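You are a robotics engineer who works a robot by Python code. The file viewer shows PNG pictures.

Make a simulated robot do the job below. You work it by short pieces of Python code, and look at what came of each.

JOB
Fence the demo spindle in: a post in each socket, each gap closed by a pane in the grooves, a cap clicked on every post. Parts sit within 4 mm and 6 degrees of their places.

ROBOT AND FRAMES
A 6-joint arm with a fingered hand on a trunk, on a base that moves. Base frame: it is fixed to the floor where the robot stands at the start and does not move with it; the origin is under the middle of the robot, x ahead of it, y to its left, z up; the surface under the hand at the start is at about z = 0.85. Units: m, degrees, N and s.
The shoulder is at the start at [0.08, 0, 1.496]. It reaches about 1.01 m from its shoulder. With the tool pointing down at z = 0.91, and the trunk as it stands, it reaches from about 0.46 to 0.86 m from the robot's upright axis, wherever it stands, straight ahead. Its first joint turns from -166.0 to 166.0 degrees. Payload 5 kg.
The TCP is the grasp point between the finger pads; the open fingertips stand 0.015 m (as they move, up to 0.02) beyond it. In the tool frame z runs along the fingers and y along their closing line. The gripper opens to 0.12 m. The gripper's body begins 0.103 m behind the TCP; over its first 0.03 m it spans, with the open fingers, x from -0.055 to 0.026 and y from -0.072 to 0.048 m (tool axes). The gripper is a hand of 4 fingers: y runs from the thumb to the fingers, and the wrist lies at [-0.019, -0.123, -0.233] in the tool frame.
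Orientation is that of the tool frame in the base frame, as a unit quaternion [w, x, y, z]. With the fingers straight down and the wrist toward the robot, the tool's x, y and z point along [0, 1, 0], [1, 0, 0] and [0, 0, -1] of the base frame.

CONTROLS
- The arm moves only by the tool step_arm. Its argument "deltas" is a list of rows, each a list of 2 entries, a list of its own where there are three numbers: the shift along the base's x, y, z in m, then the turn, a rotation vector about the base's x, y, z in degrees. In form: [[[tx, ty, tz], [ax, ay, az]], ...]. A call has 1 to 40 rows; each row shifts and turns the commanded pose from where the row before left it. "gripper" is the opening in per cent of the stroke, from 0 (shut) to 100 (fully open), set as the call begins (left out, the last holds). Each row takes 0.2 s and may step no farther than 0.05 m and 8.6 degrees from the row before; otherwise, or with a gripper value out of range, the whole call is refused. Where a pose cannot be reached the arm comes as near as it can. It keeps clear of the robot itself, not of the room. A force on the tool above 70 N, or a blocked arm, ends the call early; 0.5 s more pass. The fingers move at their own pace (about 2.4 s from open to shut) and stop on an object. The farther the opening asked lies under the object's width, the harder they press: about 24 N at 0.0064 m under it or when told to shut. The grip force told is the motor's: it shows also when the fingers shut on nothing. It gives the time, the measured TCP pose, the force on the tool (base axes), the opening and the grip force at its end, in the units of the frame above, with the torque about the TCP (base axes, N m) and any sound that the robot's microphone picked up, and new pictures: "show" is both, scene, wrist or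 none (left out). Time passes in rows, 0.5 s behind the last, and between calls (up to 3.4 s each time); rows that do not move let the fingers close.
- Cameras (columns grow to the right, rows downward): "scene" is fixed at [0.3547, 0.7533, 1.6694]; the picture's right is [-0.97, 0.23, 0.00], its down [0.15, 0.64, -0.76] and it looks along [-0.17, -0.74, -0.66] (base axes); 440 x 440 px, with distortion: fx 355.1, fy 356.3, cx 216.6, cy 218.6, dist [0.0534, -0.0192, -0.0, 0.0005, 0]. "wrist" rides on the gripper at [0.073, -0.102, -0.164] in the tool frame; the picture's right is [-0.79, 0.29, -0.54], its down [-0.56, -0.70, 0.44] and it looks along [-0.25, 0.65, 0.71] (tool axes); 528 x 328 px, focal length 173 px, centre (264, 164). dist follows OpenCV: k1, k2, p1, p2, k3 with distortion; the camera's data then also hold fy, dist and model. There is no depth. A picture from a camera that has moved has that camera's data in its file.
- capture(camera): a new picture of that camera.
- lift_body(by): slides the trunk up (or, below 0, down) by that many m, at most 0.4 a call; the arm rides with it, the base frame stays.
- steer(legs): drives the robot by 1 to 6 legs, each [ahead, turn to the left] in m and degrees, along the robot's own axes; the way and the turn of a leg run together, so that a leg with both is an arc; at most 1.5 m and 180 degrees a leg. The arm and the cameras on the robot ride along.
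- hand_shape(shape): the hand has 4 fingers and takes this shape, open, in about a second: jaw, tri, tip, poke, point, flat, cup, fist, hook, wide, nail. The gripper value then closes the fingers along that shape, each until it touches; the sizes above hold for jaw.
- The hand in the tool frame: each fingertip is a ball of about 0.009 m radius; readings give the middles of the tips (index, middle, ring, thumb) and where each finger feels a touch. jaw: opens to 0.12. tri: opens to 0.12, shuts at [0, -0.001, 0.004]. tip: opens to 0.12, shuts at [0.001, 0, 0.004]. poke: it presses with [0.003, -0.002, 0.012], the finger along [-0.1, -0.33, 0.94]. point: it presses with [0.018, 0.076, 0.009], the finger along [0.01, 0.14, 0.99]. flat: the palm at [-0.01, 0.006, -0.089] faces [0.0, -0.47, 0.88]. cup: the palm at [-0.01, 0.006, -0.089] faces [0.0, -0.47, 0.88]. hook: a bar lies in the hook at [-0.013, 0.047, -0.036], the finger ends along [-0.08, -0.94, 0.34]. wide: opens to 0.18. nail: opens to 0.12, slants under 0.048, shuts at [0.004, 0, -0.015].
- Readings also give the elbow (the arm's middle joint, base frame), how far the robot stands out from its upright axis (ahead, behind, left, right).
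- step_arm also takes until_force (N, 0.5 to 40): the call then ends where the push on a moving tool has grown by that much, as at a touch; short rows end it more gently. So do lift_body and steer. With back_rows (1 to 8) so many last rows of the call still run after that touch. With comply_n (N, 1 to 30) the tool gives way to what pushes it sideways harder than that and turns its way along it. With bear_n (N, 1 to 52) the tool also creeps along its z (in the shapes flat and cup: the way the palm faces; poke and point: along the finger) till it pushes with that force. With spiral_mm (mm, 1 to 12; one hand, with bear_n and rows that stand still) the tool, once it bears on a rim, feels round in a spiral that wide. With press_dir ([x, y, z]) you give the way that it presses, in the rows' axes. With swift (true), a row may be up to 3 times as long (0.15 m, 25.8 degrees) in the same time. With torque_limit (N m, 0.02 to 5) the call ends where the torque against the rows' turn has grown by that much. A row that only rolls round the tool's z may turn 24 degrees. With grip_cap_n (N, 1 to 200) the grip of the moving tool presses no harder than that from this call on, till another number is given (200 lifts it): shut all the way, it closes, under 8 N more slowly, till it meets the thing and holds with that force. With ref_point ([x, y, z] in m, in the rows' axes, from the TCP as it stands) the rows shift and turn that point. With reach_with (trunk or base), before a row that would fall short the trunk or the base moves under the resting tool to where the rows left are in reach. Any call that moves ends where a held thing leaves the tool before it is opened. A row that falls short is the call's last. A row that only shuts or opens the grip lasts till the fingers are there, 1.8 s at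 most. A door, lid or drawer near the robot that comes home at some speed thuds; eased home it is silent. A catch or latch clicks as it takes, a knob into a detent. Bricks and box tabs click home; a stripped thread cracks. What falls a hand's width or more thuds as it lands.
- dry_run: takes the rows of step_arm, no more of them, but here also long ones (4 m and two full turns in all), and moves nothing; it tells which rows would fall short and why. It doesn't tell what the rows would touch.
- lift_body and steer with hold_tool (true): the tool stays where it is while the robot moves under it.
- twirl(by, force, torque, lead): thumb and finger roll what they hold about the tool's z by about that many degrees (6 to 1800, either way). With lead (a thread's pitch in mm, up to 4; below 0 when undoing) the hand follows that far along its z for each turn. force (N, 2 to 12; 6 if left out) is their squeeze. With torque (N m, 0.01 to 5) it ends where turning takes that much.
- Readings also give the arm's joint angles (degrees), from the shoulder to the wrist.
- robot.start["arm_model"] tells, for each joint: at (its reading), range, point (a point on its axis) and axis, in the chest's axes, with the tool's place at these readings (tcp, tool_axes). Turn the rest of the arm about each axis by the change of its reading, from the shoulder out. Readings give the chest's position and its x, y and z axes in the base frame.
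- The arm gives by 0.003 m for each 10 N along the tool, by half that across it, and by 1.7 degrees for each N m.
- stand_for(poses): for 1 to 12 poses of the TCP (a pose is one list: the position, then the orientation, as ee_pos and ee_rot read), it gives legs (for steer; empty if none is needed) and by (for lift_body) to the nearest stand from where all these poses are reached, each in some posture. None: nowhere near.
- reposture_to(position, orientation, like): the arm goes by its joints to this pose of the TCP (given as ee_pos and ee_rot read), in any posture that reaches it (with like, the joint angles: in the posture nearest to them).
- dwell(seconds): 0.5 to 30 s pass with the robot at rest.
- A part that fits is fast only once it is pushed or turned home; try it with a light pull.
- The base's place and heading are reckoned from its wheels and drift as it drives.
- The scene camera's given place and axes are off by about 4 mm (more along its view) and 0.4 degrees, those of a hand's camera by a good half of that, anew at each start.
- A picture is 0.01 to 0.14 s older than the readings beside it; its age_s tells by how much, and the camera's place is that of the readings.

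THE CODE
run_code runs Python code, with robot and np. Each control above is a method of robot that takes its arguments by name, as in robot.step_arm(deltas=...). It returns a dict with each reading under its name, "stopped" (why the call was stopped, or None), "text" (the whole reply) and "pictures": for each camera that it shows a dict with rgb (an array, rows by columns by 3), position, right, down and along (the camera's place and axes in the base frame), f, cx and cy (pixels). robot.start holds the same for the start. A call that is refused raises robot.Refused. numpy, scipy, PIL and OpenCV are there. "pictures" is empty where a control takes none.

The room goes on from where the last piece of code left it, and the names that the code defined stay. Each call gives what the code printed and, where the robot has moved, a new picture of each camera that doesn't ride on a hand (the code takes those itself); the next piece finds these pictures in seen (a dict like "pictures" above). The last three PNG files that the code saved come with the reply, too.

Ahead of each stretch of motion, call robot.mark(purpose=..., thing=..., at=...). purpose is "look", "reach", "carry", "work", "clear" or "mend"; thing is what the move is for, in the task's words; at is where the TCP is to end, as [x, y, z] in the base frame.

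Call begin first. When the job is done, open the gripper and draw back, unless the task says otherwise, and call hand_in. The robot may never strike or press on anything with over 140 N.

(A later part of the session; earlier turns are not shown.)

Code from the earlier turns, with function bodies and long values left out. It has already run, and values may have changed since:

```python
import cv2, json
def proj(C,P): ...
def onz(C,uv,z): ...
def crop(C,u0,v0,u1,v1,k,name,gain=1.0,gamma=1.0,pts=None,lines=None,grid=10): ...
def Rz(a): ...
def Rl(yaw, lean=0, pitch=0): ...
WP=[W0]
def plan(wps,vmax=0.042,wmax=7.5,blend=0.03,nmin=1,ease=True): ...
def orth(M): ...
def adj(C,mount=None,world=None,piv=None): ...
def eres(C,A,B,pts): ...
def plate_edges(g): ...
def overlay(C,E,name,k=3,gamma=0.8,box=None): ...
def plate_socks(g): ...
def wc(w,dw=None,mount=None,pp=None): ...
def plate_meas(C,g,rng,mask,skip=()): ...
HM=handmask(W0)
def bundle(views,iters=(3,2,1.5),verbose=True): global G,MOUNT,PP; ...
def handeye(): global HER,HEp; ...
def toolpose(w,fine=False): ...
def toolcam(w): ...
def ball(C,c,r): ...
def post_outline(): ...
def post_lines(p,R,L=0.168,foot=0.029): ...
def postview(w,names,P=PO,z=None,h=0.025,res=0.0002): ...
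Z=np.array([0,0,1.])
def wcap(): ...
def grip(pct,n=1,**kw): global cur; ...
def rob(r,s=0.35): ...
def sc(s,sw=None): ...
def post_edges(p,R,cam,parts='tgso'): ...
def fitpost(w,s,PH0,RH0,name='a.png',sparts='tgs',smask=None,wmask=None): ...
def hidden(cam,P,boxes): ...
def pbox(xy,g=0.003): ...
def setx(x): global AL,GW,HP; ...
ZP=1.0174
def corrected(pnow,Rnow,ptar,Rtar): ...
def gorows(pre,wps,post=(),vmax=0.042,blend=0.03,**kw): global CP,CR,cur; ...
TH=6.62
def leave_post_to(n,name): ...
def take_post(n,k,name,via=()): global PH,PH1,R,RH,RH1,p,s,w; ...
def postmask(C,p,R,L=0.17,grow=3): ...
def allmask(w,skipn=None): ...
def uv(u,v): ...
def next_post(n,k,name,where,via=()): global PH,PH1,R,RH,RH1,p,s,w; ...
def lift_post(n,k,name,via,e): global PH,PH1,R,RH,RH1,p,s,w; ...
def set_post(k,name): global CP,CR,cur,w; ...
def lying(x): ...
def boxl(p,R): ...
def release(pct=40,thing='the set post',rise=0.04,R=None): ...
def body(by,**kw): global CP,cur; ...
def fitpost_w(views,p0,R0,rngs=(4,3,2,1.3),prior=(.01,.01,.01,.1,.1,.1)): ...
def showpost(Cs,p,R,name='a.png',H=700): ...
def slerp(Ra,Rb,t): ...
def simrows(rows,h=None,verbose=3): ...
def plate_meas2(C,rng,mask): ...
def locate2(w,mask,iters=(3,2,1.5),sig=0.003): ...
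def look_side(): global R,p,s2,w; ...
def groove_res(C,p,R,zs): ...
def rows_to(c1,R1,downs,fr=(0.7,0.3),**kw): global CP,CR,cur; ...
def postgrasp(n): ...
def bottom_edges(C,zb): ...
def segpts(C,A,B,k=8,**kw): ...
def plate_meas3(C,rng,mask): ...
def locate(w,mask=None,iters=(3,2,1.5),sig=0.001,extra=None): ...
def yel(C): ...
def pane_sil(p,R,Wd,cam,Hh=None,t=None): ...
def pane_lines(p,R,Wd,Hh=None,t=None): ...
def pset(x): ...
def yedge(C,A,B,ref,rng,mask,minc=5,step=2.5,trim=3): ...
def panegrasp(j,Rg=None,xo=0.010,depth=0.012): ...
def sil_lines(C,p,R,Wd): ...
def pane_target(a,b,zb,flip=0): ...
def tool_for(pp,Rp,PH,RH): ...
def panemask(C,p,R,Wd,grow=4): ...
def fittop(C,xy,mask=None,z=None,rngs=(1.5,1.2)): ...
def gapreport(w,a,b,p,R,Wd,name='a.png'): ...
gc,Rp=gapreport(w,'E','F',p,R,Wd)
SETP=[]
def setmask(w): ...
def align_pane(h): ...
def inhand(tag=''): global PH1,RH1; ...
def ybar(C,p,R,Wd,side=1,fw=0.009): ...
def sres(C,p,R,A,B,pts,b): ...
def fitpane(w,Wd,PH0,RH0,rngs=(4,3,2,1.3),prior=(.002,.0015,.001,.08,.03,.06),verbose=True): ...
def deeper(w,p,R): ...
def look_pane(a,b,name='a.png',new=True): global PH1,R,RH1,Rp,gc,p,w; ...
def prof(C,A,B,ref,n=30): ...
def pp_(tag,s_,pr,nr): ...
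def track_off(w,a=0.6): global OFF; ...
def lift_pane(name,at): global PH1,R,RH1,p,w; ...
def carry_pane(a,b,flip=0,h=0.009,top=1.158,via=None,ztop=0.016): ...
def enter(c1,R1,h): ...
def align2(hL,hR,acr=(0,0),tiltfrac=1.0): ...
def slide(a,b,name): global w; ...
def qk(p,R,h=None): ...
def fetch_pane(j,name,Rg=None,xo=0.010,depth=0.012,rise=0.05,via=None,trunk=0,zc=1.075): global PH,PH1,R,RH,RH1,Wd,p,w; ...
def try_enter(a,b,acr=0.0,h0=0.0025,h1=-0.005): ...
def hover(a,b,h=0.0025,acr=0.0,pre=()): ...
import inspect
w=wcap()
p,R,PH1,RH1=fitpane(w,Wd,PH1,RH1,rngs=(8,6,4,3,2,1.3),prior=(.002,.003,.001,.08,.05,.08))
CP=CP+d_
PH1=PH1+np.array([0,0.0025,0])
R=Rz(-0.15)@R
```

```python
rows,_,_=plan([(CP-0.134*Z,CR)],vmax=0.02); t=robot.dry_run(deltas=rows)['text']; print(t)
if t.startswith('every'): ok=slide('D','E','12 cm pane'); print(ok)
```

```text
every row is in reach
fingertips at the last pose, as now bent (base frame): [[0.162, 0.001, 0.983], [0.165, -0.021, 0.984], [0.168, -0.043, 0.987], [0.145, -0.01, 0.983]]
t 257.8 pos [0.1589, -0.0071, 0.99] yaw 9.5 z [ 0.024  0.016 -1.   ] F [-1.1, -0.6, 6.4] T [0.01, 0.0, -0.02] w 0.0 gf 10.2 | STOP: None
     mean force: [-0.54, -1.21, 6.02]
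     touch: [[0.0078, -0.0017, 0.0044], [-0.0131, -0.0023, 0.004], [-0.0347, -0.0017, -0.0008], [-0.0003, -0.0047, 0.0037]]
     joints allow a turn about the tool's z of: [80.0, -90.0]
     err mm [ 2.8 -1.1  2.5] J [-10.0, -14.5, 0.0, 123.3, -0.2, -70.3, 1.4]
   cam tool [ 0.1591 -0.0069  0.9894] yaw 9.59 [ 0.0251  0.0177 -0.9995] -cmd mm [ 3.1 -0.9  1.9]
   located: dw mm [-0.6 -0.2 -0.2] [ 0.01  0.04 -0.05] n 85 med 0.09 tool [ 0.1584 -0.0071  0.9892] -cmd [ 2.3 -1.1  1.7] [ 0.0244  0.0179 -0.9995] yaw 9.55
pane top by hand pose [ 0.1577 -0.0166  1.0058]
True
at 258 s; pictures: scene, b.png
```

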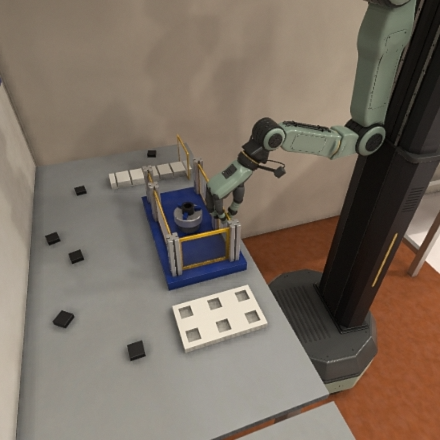

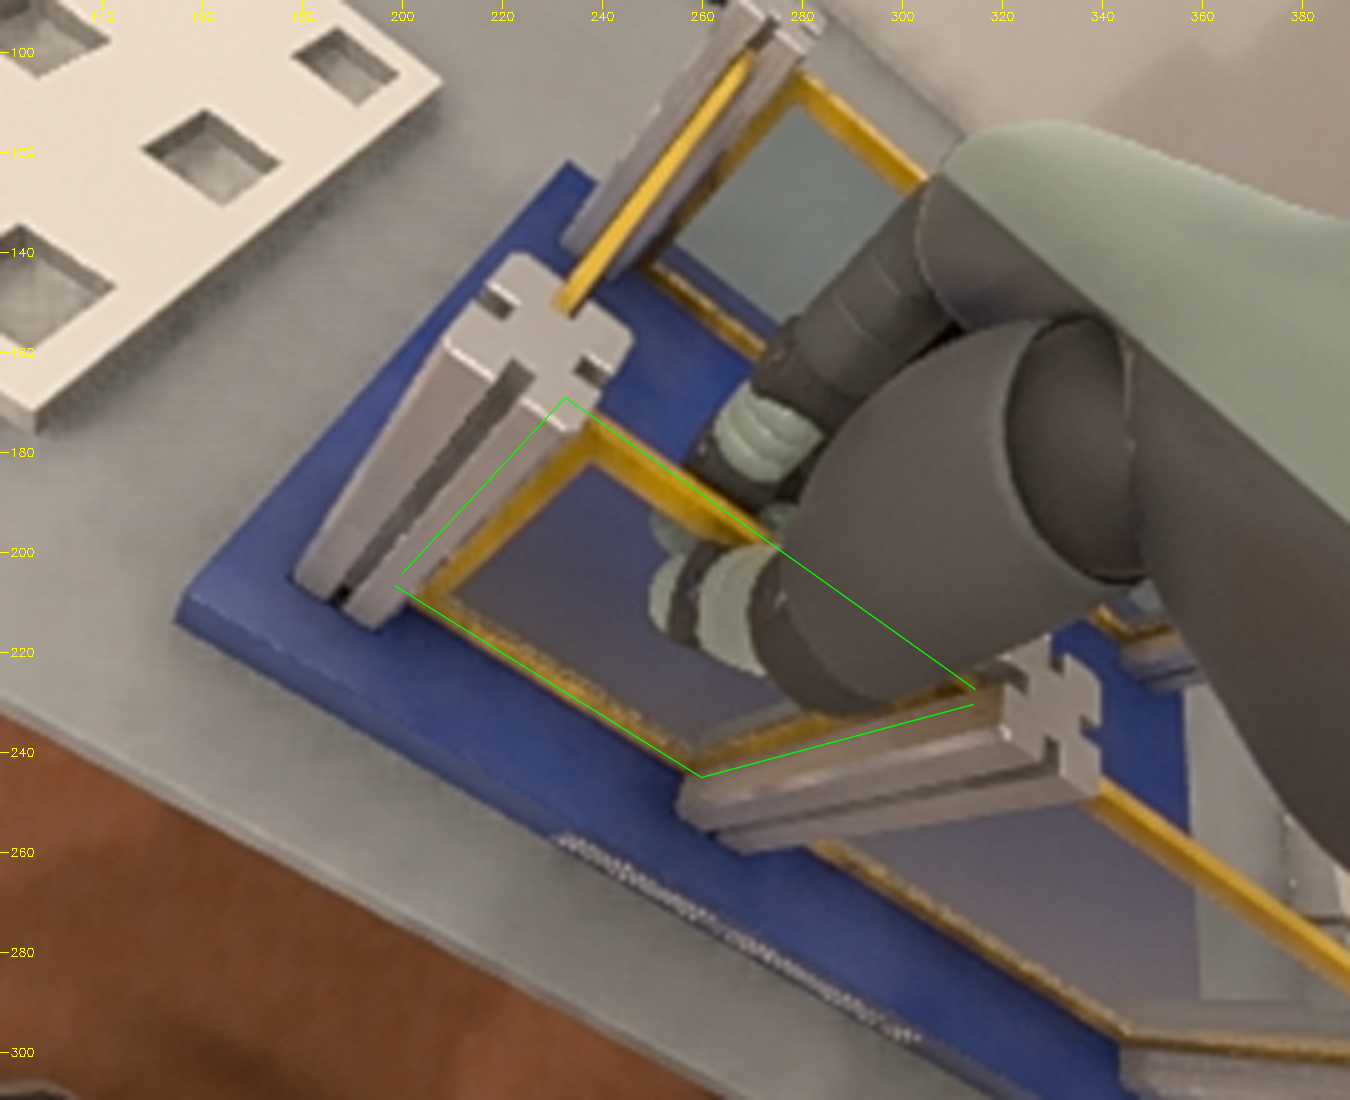

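```python
SETP.append(('D','E')); ok=release(pct=22,thing='the set pane')
OFF=np.array([0.0023,-0.001,-0.0013])
if ok: ok=fetch_pane(6,'last 15 cm pane',Rg=Rl(TH,-14),xo=0.010,depth=0.016,rise=0.05); print(ok)
```

```text
t 259.8 pos [0.1589, -0.0071, 0.9899] yaw 9.5 z [ 0.023  0.017 -1.   ] F [-0.1, 0.1, 0.9] T [0.01, -0.05, 0.01] w 0.0255 gf 0.0 | STOP: None
     mean force: [-0.18, 0.21, 0.41]
     joints allow a turn about the tool's z of: [80.0, -90.0]
     tips [[0.0076, 0.0217, 0.0049], [-0.0142, 0.0218, 0.0048], [-0.0347, 0.023, 0.0005], [0.0004, -0.0232, 0.0039]]
t 261.1 pos [0.158, -0.0082, 1.0341] yaw 9.5 z [ 0.023  0.017 -1.   ] F [-0.2, 0.4, 0.4] T [0.06, 0.05, -0.04] w 0.026 gf 0.0 | STOP: None
     joints allow a turn about the tool's z of: [70.0, -80.0]
     err mm [ 1.9 -2.2 -3.4] J [-9.9, -12.6, 0.0, 129.7, -0.1, -78.6, 1.3]
t 265.5 pos [0.2143, -0.4794, 0.9601] yaw 6.7 z [-0.031  0.24  -0.97 ] F [-0.5, 0.0, -0.2] T [0.0, 0.0, -0.02] w 0.026 gf 0.1 | STOP: None
     joints allow a turn about the tool's z of: [160.0, -30.0]
     err mm [ 1.6 -1.5 -2.1] J [55.2, 29.3, 0.0, 62.1, 38.4, -84.2, -58.1]
   cam tool [ 0.2135 -0.4792  0.9602] yaw 6.60 [-0.0326  0.2397 -0.9703] -cmd mm [ 0.8 -1.3 -2. ]
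   located: dw mm [ 1.7 -0.1  0.2] [-0.01 -0.12  0.03] n 72 med 0.08 tool [ 0.2156 -0.4792  0.9606] -cmd [ 2.9 -1.4 -1.6] [-0.0308  0.2395 -0.9704] yaw 6.63
pane in tool [-0.0054  0.0006 -0.0181]
   dx mm [ 1.1 -1.2 -0.8] rot [-0.15 -0.21  0.05] T:0.1 T:-0.0 B:0.0 B:0.0 L:0.0 L:0.0 R:0.0 R:0.1 PH [-0.0043 -0.0006 -0.0189]
t 267.0 pos [0.2145, -0.4796, 0.9603] yaw 6.8 z [-0.031  0.237 -0.971] F [0.3, -0.1, 0.4] T [-0.08, -0.08, 0.14] w 0.0003 gf 10.6 | STOP: None
     mean force: [0.15, -0.14, 0.16]
     touch: [[0.0078, -0.0007, 0.0057], [-0.0131, -0.0004, 0.0051], [-0.0357, -0.0015, 0.0012], [0.0004, -0.0049, 0.0032]]
     joints allow a turn about the tool's z of: [160.0, -30.0]
     tips [[0.008, 0.0068, 0.0052], [-0.0138, 0.0066, 0.0049], [-0.0362, 0.0066, 0.001], [-0.0001, -0.0116, 0.0033]]
True
at 267 s; pictures: scene, a.png
```

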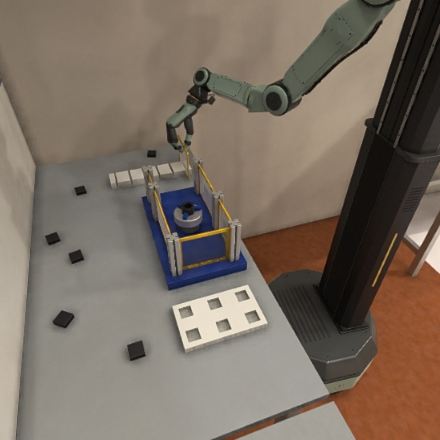

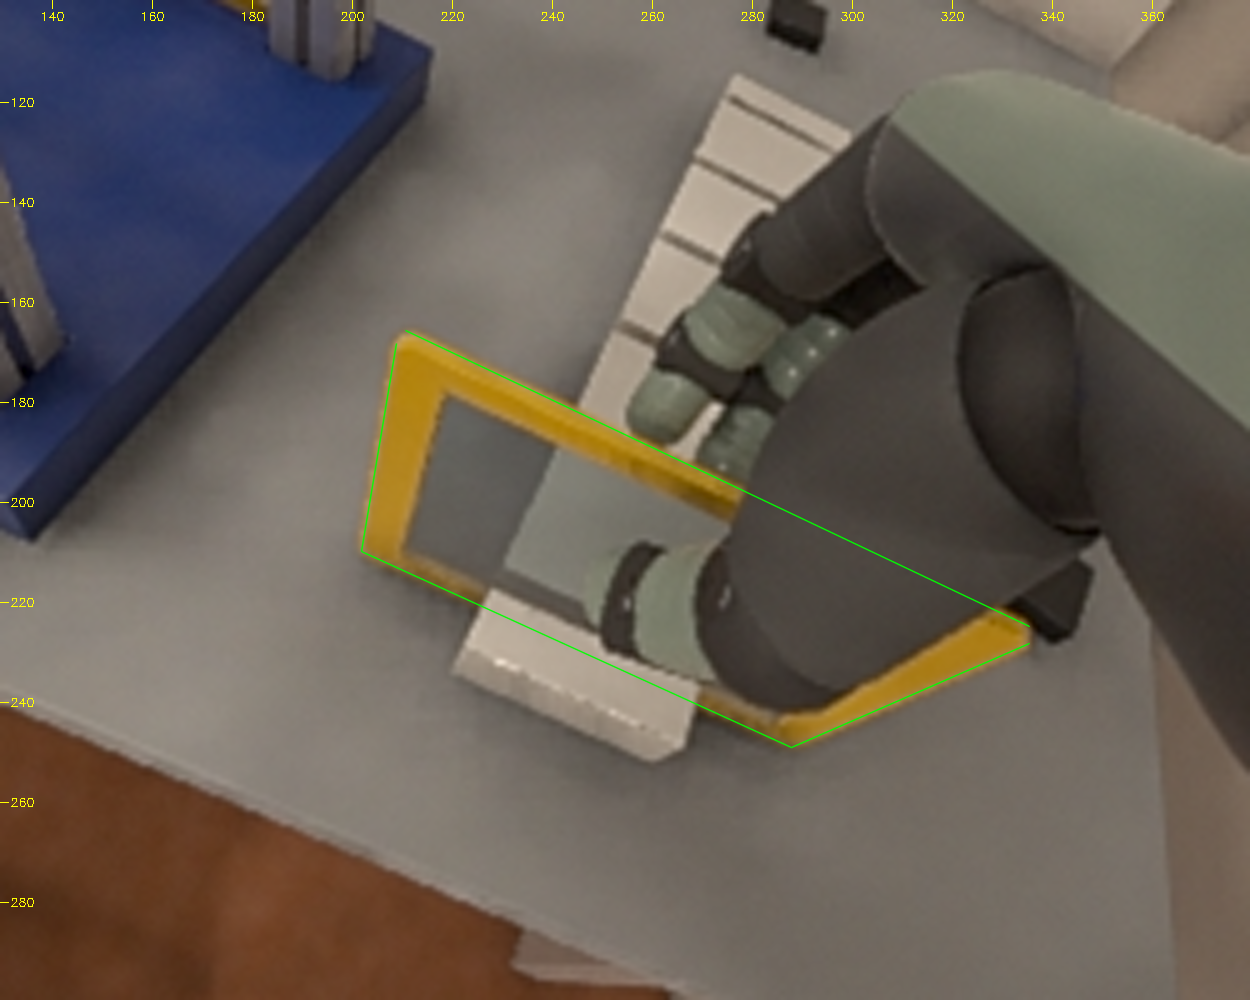

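```python
pp,Rp_=pane_target('F','A',ZP+0.011,-90); tp_,Rtp=tool_for(pp,Rp_,PH1,RH1)
lift_pane('last 15 cm pane to the right end gap',tp_.tolist())
```

```text
t 268.7 pos [0.2145, -0.4791, 1.0213] yaw 6.7 z [-0.031  0.24  -0.97 ] F [-0.7, -0.5, 0.3] T [0.03, 0.0, 0.01] w 0.0002 gf 9.8 | STOP: None
     touch: [[0.0082, 0.0, 0.0049], [-0.0143, -0.002, 0.0037], [-0.0351, -0.0038, -0.0006], [-0.0013, -0.0045, 0.0041]]
     joints allow a turn about the tool's z of: [150.0, -40.0]
     err mm [ 1.8 -1.2 -0.9] J [55.2, 29.3, 0.0, 72.2, 38.2, -92.1, -51.8]
   cam tool [ 0.2147 -0.4787  1.0202] yaw 6.57 [-0.0316  0.2391 -0.9705] -cmd mm [ 2.  -0.9 -2. ]
[[0.0078, 0.0067, 0.0049], [-0.0138, 0.0059, 0.0048], [-0.0348, 0.0036, 0.0], [-0.0001, -0.0116, 0.0033]]
   located: dw mm [ 1.  -0.4  0.3] [-0.06 -0.1   0.16] n 71 med 0.25 tool [ 0.216  -0.479   1.0207] -cmd [ 3.4 -1.1 -1.5] [-0.0306  0.238  -0.9708] yaw 6.72
   dx mm [ 0.4 -0.2  0.4] rot [ 2.43 -1.08  5.37] T:-0.1 T:0.0 B:0.1 B:0.0 L:-0.0 L:0.0 R:0.0 R:-0.0 PH [-0.0039 -0.0008 -0.0185]
yaw 4.65 tilt 3.51 inplane 14.93
at 269 s; pictures: scene, b.png
```

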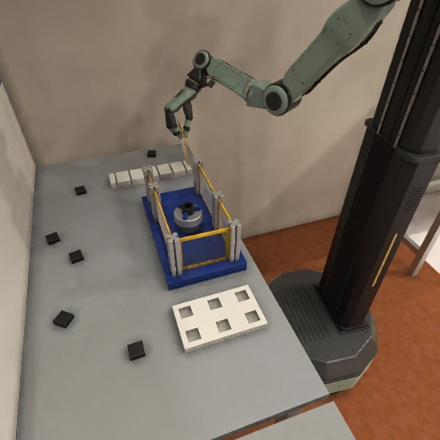

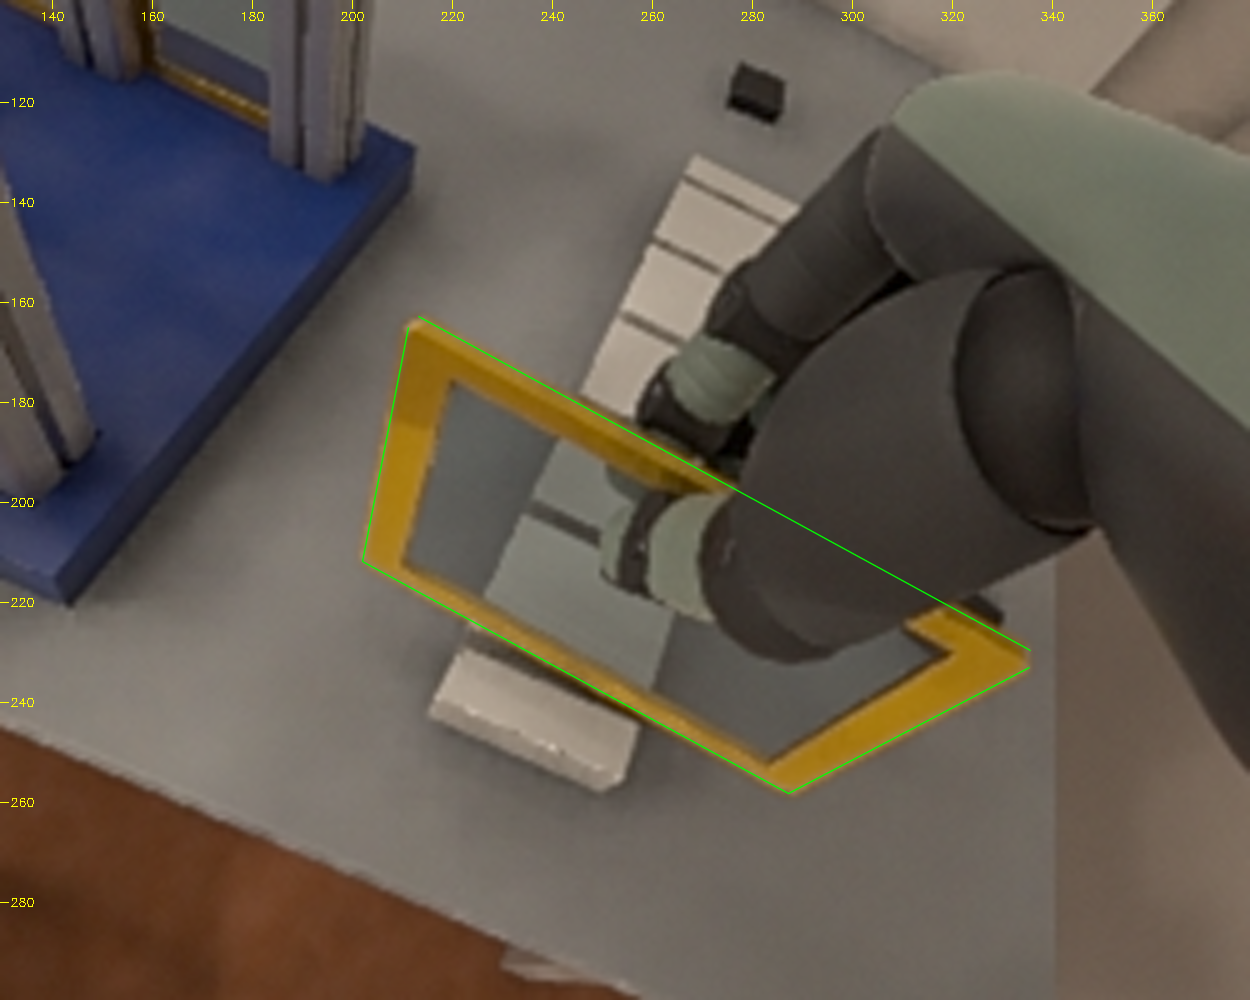

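```python
ok=carry_pane('F','A',flip=-90,h=0.011,top=1.148,ztop=0.010); print(ok)
```

```text
[ 0.2856 -0.2849  1.1328]
J6 min -105.7 elbow max 121.3
least clearance mm 11.0
t 272.5 pos [0.2844, -0.2848, 1.1329] yaw -78.6 z [ 0.266 -0.006 -0.964] F [0.0, 0.2, -0.8] T [-0.03, -0.05, -0.03] w 0.0002 gf 9.7 | STOP: None
     touch: [[0.0087, 0.0017, 0.0057], [-0.0143, -0.0021, 0.0043], [-0.0349, -0.0039, -0.0009], [-0.0007, -0.0044, 0.004]]
     joints allow a turn about the tool's z of: [30.0, -150.0]
     err mm [ 1.1 -0.9 -1.2] J [10.0, 12.7, 0.0, 116.2, -32.5, -97.6, 60.2]
   cam tool [ 0.2858 -0.2853  1.1329] yaw -78.45 [ 0.2666 -0.009  -0.9638] -cmd mm [ 2.5 -1.4 -1.2]
   located: dw mm [ 1.3  1.2 -0.1] [ 0.12 -0.13  0.02] n 13 med 0.19 tool [ 0.2875 -0.2837  1.1326] -cmd [ 4.2  0.2 -1.5] [ 0.2688 -0.0068 -0.9632] yaw -78.44
   dx mm [-0.3  0.4  0.7] rot [0.51 1.09 1.01] T:-0.2 T:0.1 B:-0.1 B:0.1 L:0.0 L:0.0 R:0.1 R:-0.1 PH [-0.0043 -0.0004 -0.0178]
   post F off u,v mm -1.2 0.3 yaw 7.1 12
   post A off u,v mm -0.9 -0.3 yaw 6.7 12
   corner at A across -1.7 along(+outward) 5.0 height over top 11.6
   corner at F across -2.5 along(+outward) -5.7 height over top 8.6
   pane up axis [-0.0182 -0.0155  0.9997]
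True
at 273 s; pictures: scene, a.png
```

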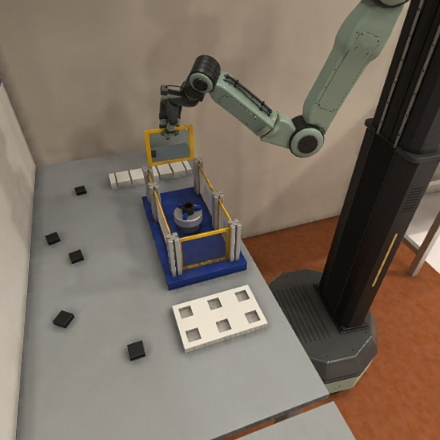

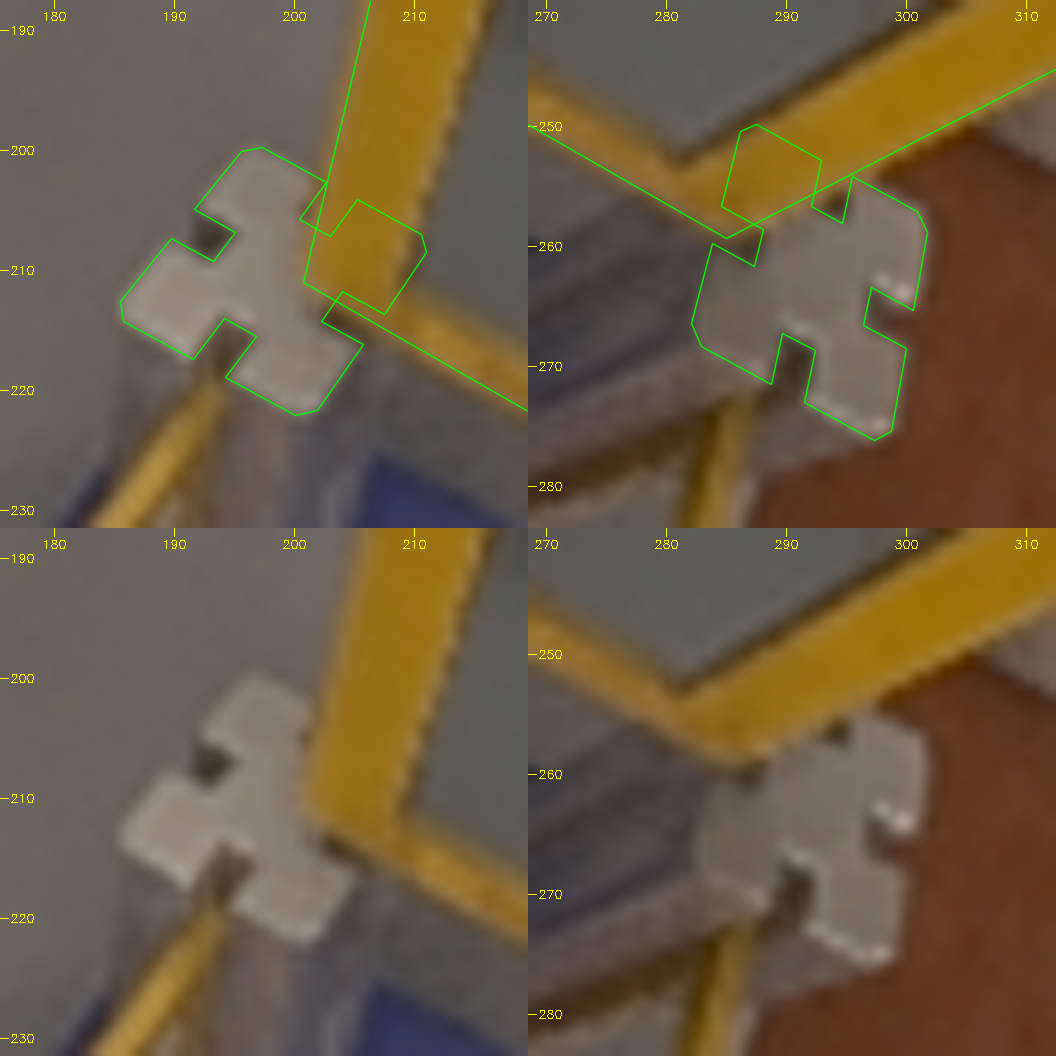

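```python
look_pane('F','A',name=None); hover('F','A'); look_pane('F','A')
```

```text
cam tool [ 0.2858 -0.2853  1.1329] yaw -78.45 [ 0.2666 -0.009  -0.9638] -cmd mm [ 2.5 -1.4 -1.2]
   located: dw mm [ 1.3  1.2 -0.1] [ 0.12 -0.13  0.03] n 14 med 0.18 tool [ 0.2876 -0.2837  1.1326] -cmd [ 4.3  0.2 -1.5] [ 0.2689 -0.0067 -0.9632] yaw -78.43
   dx mm [-0.1  0.1  0.2] rot [0.03 0.02 0.03] T:-0.1 T:0.1 B:-0.1 B:0.1 L:0.1 L:0.0 R:0.1 R:-0.1 PH [-0.0043 -0.0003 -0.0175]
   post F off u,v mm -1.1 0.2 yaw 7.1 12
   post A off u,v mm -0.9 -0.2 yaw 6.7 12
   corner at A across -1.6 along(+outward) 5.0 height over top 11.4
   corner at F across -2.5 along(+outward) -5.8 height over top 8.3
   pane up axis [-0.0185 -0.0162  0.9997]
   corr mm [-3.2 -0.9 -3.4] [-0.93  1.06  0.31]
t 273.5 pos [0.2812, -0.2868, 1.1288] yaw -78.3 z [ 0.243 -0.018 -0.97 ] F [0.3, -0.2, -1.8] T [0.0, 0.0, 0.01] w 0.0002 gf 10.2 | STOP: None
     touch: [[0.0086, 0.001, 0.0044], [-0.0141, -0.003, 0.005], [-0.0349, -0.0038, -0.001], [-0.0001, -0.0032, 0.0038]]
     joints allow a turn about the tool's z of: [30.0, -150.0]
   cam tool [ 0.2822 -0.2873  1.1298] yaw -78.24 [ 0.2459 -0.018  -0.9691] -cmd mm [ 2.1 -2.5 -0.8]
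   located: dw mm [-0.2  1.4 -0.5] [0.15 0.02 0.01] n 5 med 0.34 tool [ 0.282  -0.2855  1.129 ] -cmd [ 1.9 -0.7 -1.6] [ 0.2456 -0.0154 -0.9693] yaw -78.24
   dx mm [-0.1 -0.  -0.1] rot [-0.2   0.03 -0.12] T:-0.1 T:0.1 B:-0.1 B:0.1 L:0.1 L:0.0 R:0.1 R:-0.0 PH [-0.0044 -0.0003 -0.0176]
   post F off u,v mm 1.1 -0.4 yaw 6.6 5
   post A off u,v mm 1.0 -0.8 yaw 7.0 9
   corner at A across -0.2 along(+outward) -5.2 height over top 6.2
   corner at F across -0.7 along(+outward) 4.8 height over top 6.8
   pane up axis [ 0.0044 -0.0031  1.    ]
   cam tool [ 0.2822 -0.2873  1.1298] yaw -78.24 [ 0.2459 -0.018  -0.9691] -cmd mm [ 2.1 -2.5 -0.8]
   located: dw mm [-0.2  1.4 -0.5] [0.15 0.02 0.01] n 5 med 0.30 tool [ 0.282  -0.2854  1.129 ] -cmd [ 1.9 -0.6 -1.7] [ 0.2455 -0.0154 -0.9693] yaw -78.24
   dx mm [-0. -0. -0.] rot [ 0.01  0.   -0.02] T:-0.0 T:0.0 B:-0.1 B:0.1 L:0.1 L:0.1 R:0.1 R:-0.0 PH [-0.0045 -0.0003 -0.0177]
   post F off u,v mm 1.3 -0.3 yaw 7.1 5
   post A off u,v mm 1.2 -0.7 yaw 6.7 9
   corner at A across -0.2 along(+outward) -5.4 height over top 6.2
   corner at F across -0.5 along(+outward) 5.1 height over top 6.8
   pane up axis [ 0.0044 -0.0031  1.    ]
at 274 s; pictures: scene, a.png
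```

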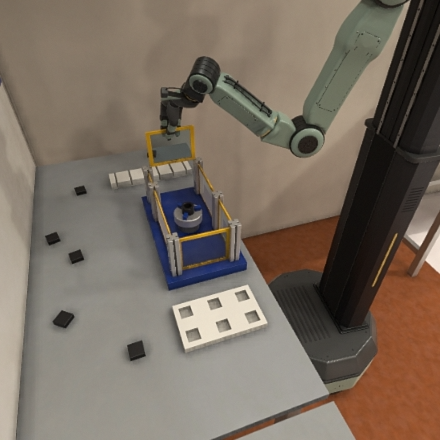

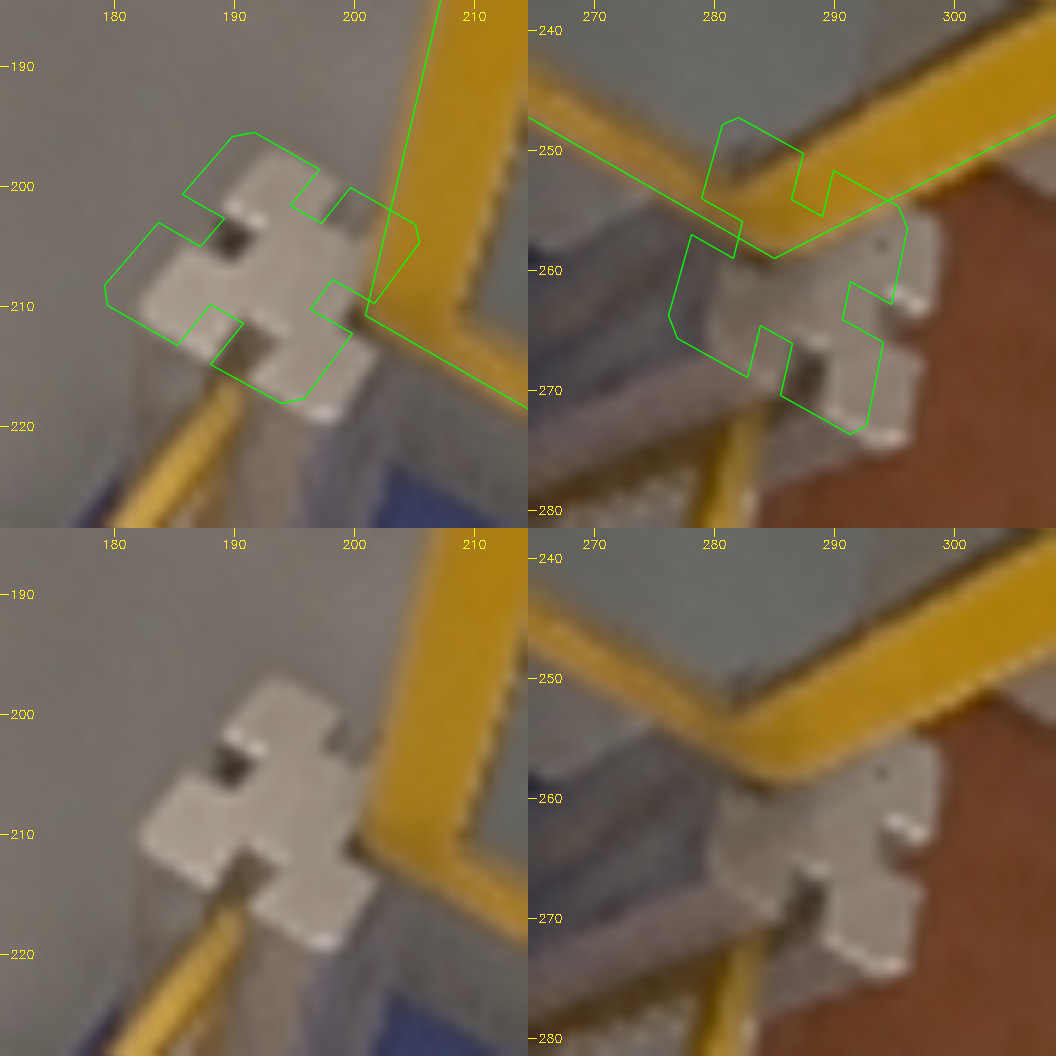

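```python
w['dw']=WP[-3]['dw'].copy() if False else np.r_[0.0032,0.0016,-0.0002,np.radians([0.12,-0.13,0.03])]
look_pane('F','A',new=False)
```

```text
dx mm [-0. -0. -0.] rot [-0.  0. -0.] T:-0.0 T:0.0 B:-0.1 B:0.1 L:0.1 L:0.1 R:0.1 R:-0.0 PH [-0.0045 -0.0003 -0.0177]
   post F off u,v mm 0.0 -0.9 yaw 7.3 12
   post A off u,v mm 0.6 -1.6 yaw 6.6 15
   corner at A across -0.5 along(+outward) -0.7 height over top 6.7
   corner at F across -0.7 along(+outward) -0.3 height over top 7.0
   pane up axis [ 0.0017 -0.0026  1.    ]
at 274 s; pictures: a.png
```

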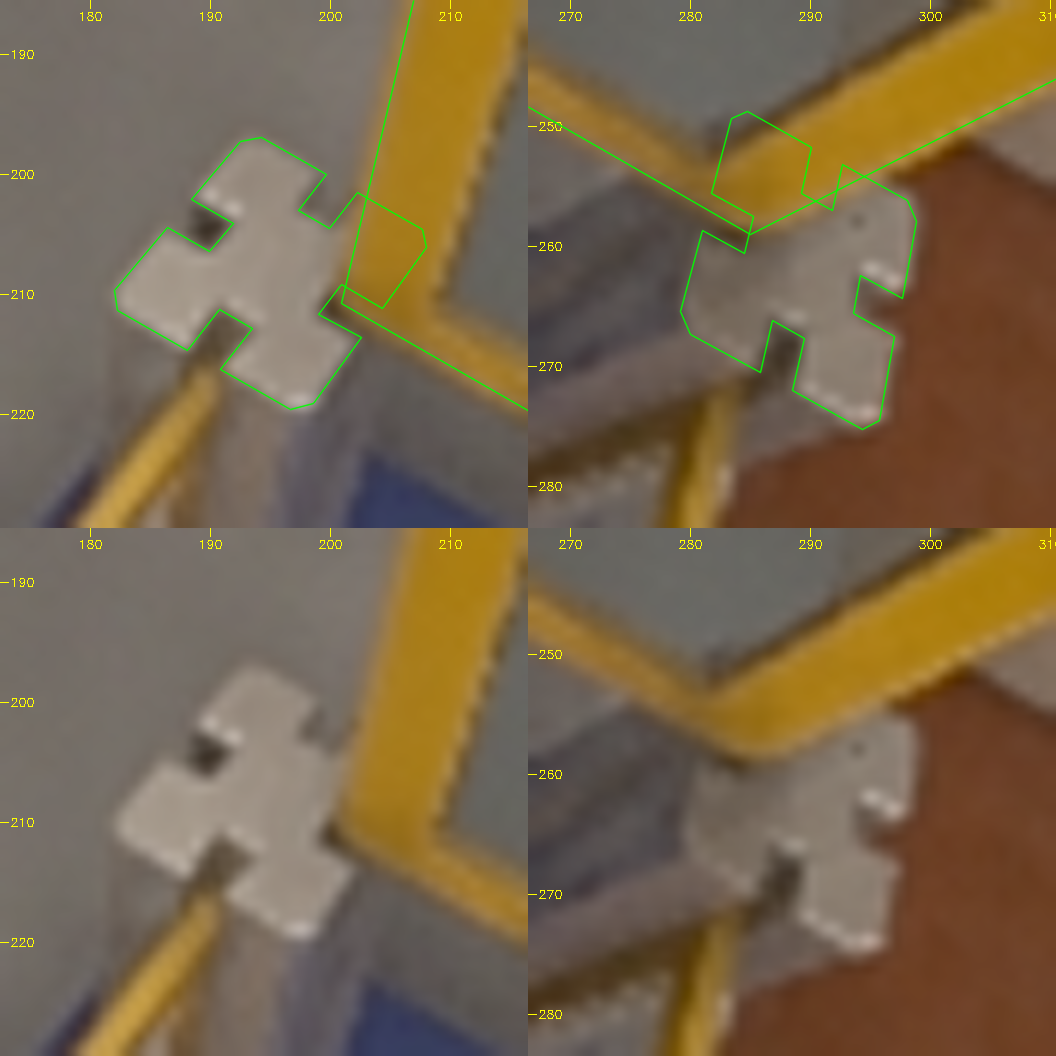

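```python
dw0=w['dw'].copy()
sh=-0.0002*Rp[:,0]*np.sign(Rp[:,0]@CR[:,1])
c1,R1=align2(0.0025,0.0025); c1=c1+sh; print((c1-CP)*1e3)
r=rows_to(c1,R1,[0]+[0.0075/4]*4,until_force=3)
w=wcap(); w['dw']=dw0*0.7; look_pane('F','A',new=False)
```

```text
[ 0.0366 -0.1074 -0.3466]
t 275.4 pos [0.2801, -0.2877, 1.1206] yaw -78.3 z [ 0.243 -0.018 -0.97 ] F [-0.2, 0.7, -0.9] T [-0.01, -0.01, 0.0] w 0.0002 gf 9.7 | STOP: None
     touch: [[0.0086, 0.0017, 0.0053], [-0.0141, -0.0015, 0.0048], [-0.0348, -0.0043, 0.0001], [-0.0009, -0.0044, 0.0042]]
     joints allow a turn about the tool's z of: [30.0, -150.0]
   cam tool [ 0.2812 -0.2861  1.122 ] yaw -78.36 [ 0.2463 -0.0173 -0.969 ] -cmd mm [ 1.  -1.2 -0.8]
   dx mm [0.1 0.  0. ] rot [ 0.04 -0.01  0.05] T:-0.0 T:0.1 B:-0.1 B:0.1 L:0.1 L:0.0 R:0.0 R:0.0 PH [-0.0044 -0.0003 -0.0177]
   post F off u,v mm -1.5 0.2 yaw 6.8 11
   post A off u,v mm -1.1 -0.5 yaw 6.8 16
   corner at A across -0.3 along(+outward) -1.1 height over top -1.0
   corner at F across -0.8 along(+outward) 0.2 height over top -0.7
   pane up axis [ 0.0023 -0.004   1.    ]
at 275 s; pictures: scene, a.png
```

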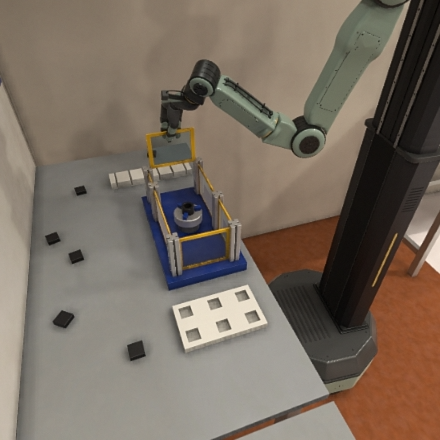

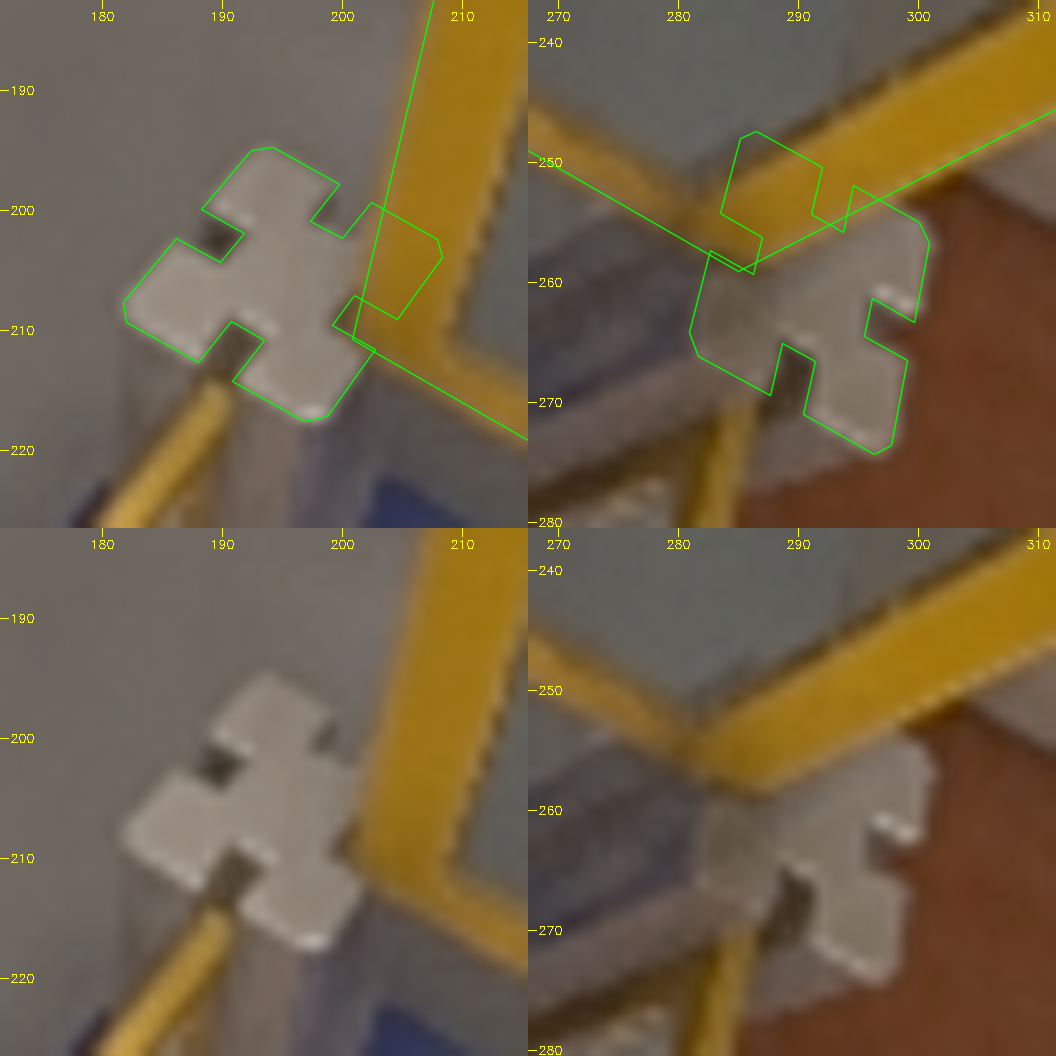

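```python
ok=slide('F','A','last 15 cm pane'); print(ok)
```

```text
t 279.1 pos [0.2804, -0.2859, 0.9896] yaw -78.4 z [ 0.253 -0.031 -0.967] F [0.7, -0.1, 3.2] T [0.01, 0.0, -0.01] w 0.0002 gf 10.2 | STOP: None
     mean force: [0.26, -0.01, 3.68]
     touch: [[0.0077, 0.0009, 0.0049], [-0.014, -0.0022, 0.0051], [-0.0342, -0.0044, -0.0001], [-0.0016, -0.0044, 0.0037]]
     joints allow a turn about the tool's z of: [70.0, -200.0]
     err mm [-0.3 -0.9  2.3] J [9.4, 5.4, 0.0, 99.8, -34.5, -77.9, 72.8]
   cam tool [ 0.2828 -0.2858  0.9878] yaw -78.23 [ 0.2547 -0.0273 -0.9666] -cmd mm [ 2.1 -0.8  0.5]
   nothing to locate by
pane top by hand pose [ 0.2741 -0.286   1.0038]
True
at 279 s; pictures: scene, b.png
```

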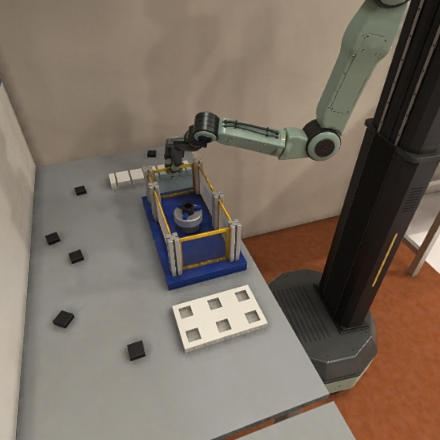

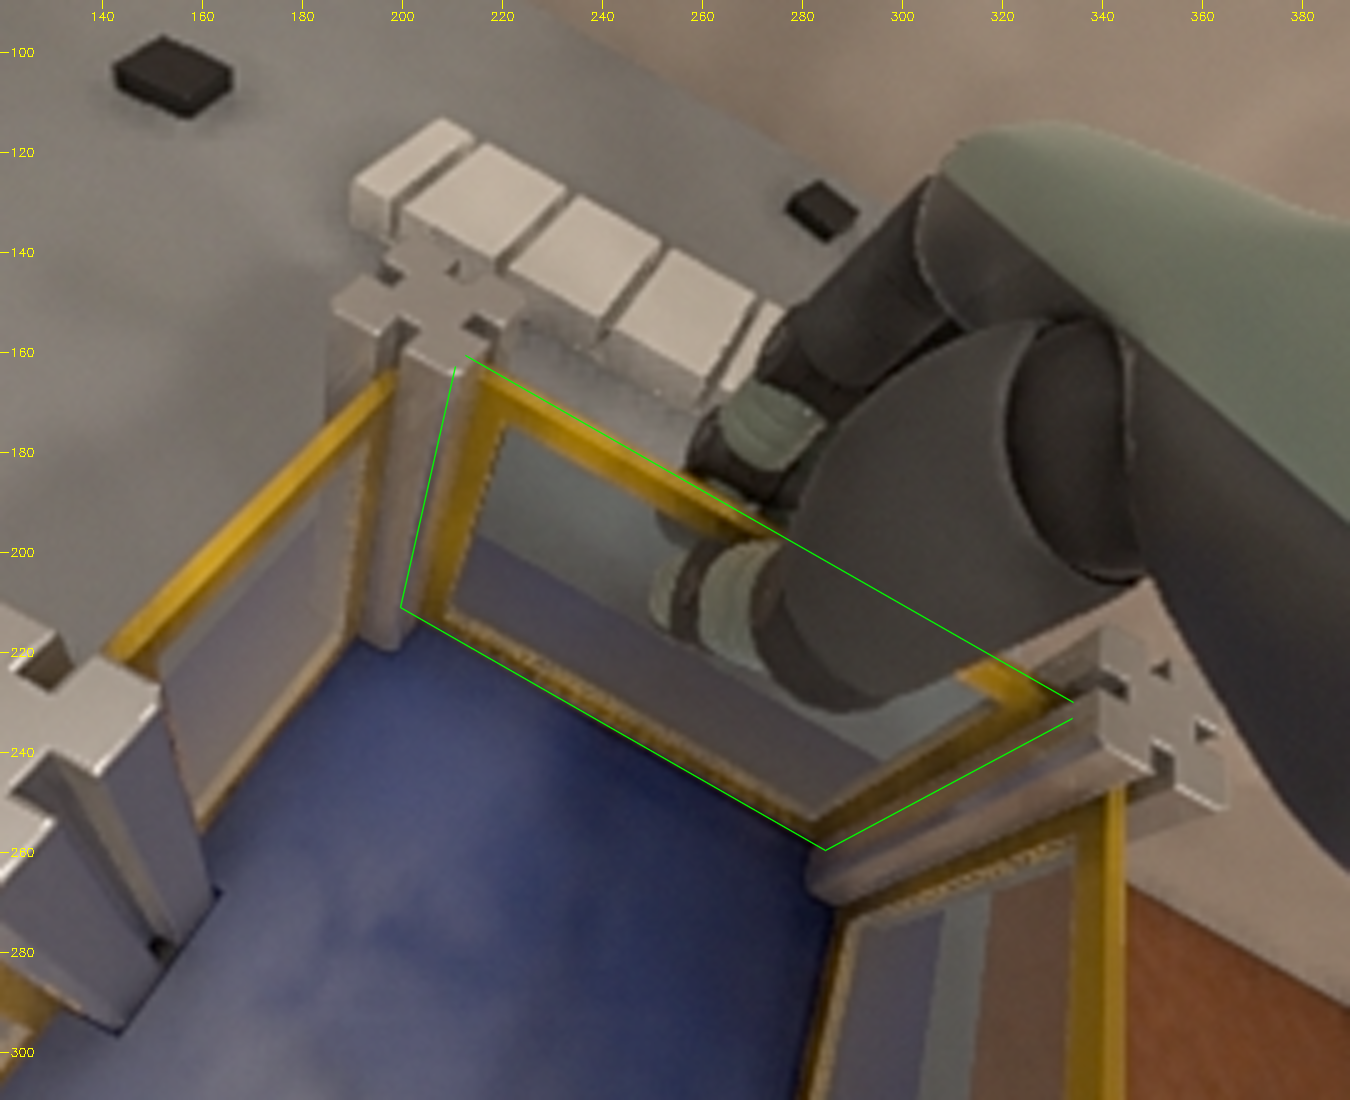

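```python
SETP.append(('F','A')); ok=release(pct=22,thing='the set pane'); print(ok)
print(len(WP))
for i,w_ in enumerate(WP): print(i,w_['cmd'][0].round(3),np.round(w_['dw'][:3]*1e3,1),end=' | ' if i%2==0 else '\n')
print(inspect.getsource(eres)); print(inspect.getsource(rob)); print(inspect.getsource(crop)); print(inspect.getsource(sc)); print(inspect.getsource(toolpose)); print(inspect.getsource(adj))
```

```text
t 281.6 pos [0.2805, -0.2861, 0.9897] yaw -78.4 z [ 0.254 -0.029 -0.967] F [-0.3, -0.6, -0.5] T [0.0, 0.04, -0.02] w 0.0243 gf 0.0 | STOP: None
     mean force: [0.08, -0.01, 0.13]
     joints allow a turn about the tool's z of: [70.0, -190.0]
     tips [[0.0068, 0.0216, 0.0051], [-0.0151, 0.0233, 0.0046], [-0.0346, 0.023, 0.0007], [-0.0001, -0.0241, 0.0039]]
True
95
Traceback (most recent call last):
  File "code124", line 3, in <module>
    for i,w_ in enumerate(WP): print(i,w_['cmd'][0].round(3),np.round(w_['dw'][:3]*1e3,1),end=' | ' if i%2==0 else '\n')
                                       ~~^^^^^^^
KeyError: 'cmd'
at 282 s; pictures: scene
```

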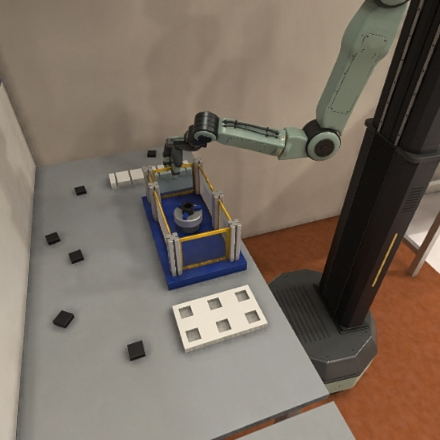

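```python
CAP0={1:(0.6115,-0.433),2:(0.6845,-0.1835),3:(0.606,-0.084),4:(0.622,0.139),5:(0.444,0.271),6:(0.331,-0.650)}
CAP0={k:np.array(v)+[0.008,0.006] for k,v in CAP0.items()}
VIS={}
for k,c in CAP0.items():
    L=[]
    for i,w_ in enumerate(WP):
        if 'cmd' not in w_ or 'dw' not in w_: continue
        C=wc(w_,w_['dw']); P=np.r_[c,0.86]; dd=(P-C['position'])@C['along']
        if dd<0.05: continue
        u,v=proj(C,P)[0]
        if 15<u<513 and 15<v<313 and not HM[int(v),int(u)] and w_['rgb'][int(v),int(u)].max()<70: L.append((round(float(np.linalg.norm(P-C['position'])),2),i))
    VIS[k]=sorted(L); print(k,VIS[k][:14],len(L))
```

```text
1 [(0.34, 71), (0.43, 23), (0.43, 24), (0.44, 38), (0.44, 39), (0.44, 64), (0.46, 22), (0.47, 40), (0.48, 77), (0.51, 94), (0.52, 78), (0.53, 55), (0.57, 25), (0.57, 56)] 25
2 [(0.26, 23), (0.26, 24), (0.31, 22), (0.45, 25), (0.46, 72), (0.47, 21), (0.5, 63), (0.54, 14), (0.54, 64), (0.54, 70), (0.55, 13), (0.55, 33), (0.55, 38), (0.55, 39)] 49
3 [(0.19, 23), (0.19, 24), (0.25, 22), (0.42, 25), (0.43, 21), (0.48, 17), (0.48, 33), (0.49, 14), (0.49, 70), (0.5, 16), (0.5, 32), (0.5, 63), (0.51, 13), (0.51, 69)] 47
4 [(0.52, 37), (0.53, 36), (0.53, 62), (0.54, 35), (0.56, 17), (0.56, 33), (0.57, 16), (0.57, 32), (0.58, 70), (0.59, 76), (0.6, 14), (0.6, 58), (0.6, 69), (0.61, 57)] 56
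5 [(0.41, 12), (0.41, 37), (0.43, 36), (0.44, 35), (0.46, 31), (0.47, 15), (0.47, 62), (0.48, 30), (0.51, 18), (0.54, 17), (0.54, 33), (0.55, 16), (0.55, 32), (0.55, 58)] 48
6 [(0.37, 38), (0.37, 39), (0.38, 77), (0.41, 40), (0.42, 78), (0.58, 10), (0.58, 11), (0.59, 9), (0.65, 54), (0.66, 53), (0.73, 47), (0.73, 48), (0.73, 49), (0.73, 50)] 22
at 282 s; pictures: none, as the robot has not moved
```

```python
from scipy.spatial import ConvexHull
def boxpts(c,R,S,H):
    """c: centre of the top face"""
    return np.array([c+R@[sx*S/2,sy*S/2,-h] for h in(0,H) for sx,sy in((1,1),(-1,1),(-1,-1),(1,-1))])
def boxsil(C,c,R,S,H):
    P=boxpts(c,R,S,H); q=proj(C,P); h=ConvexHull(q).vertices
    return [(h[i],h[(i+1)%len(h)]) for i in range(len(h))]
def boxlines(c,R,S,H):
    P=boxpts(c,R,S,H); return [P[[0,1,2,3,0]],P[[4,5,6,7,4]]]+[P[[i,i+4]] for i in range(4)]
def darkfit(C,c,S=0.038,H=0.013,zt=0.849):
    """coarse search of place and turn by darkness"""
    u,v=proj(C,np.r_[c,zt+H/2])[0].astype(int); r=28
    u0,v0=max(u-r,0),max(v-r,0); g=C['rgb'][v0:v+r,u0:u+r].astype(float).mean(2); m=(g<0.55*np.median(g)).astype(np.uint8)
    n,lab=cv2.connectedComponents(m); ys,xs=np.nonzero(m); j=np.argmin((xs+u0-u)**2+(ys+v0-v)**2); m=lab==lab[ys[j],xs[j]]
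    ys,xs=np.nonzero(m); c=onz(C,(xs.mean()+u0,ys.mean()+v0),zt+H/2)[:2]; best=None
    for yaw in range(-45,45,3):
        q=proj(C,boxpts(np.r_[c,zt+H],Rz(yaw),S,H))-[u0,v0]; im=np.zeros((m.shape[0]*4,m.shape[1]*4),np.uint8)
        cv2.fillConvexPoly(im,cv2.convexHull(((q+.5)*4).astype(np.int32)),255); im=cv2.resize(im,m.shape[::-1],interpolation=cv2.INTER_AREA)/255
        s=np.abs(im-m).sum()
        if best is None or s<best[0]: best=(s,yaw)
    return c,best[1],best[0]/m.sum()
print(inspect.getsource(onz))
X0={}
for k in CAP0:
    o=[]
    for d_,i in VIS[k][:6]:
        c,y,s=darkfit(wc(WP[i],WP[i]['dw']),CAP0[k]); o.append((c[0],c[1],y,s)); print(k,i,c,y,round(s,2))
    o=np.array(o); X0[k]=o[np.argmin(o[:,3]),:3]
```

```text
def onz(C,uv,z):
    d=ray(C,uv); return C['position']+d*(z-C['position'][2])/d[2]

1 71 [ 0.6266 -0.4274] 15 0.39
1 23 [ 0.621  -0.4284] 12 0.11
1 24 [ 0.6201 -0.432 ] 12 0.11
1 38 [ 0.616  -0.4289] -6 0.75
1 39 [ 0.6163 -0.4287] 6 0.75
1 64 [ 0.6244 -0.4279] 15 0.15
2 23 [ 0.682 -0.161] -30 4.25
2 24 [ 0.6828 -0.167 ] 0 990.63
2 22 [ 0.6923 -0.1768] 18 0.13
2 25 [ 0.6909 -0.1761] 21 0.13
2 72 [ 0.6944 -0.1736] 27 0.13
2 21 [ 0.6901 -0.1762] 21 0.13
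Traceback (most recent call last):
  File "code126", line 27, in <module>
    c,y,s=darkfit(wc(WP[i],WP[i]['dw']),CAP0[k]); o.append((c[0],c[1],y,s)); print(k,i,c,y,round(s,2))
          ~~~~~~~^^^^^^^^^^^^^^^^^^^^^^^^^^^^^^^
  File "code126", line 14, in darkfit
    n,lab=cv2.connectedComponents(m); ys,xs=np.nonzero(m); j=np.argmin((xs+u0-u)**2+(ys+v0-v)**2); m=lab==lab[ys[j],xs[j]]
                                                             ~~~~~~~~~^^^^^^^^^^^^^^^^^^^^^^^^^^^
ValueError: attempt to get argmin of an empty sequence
at 282 s; pictures: none, as the robot has not moved
```

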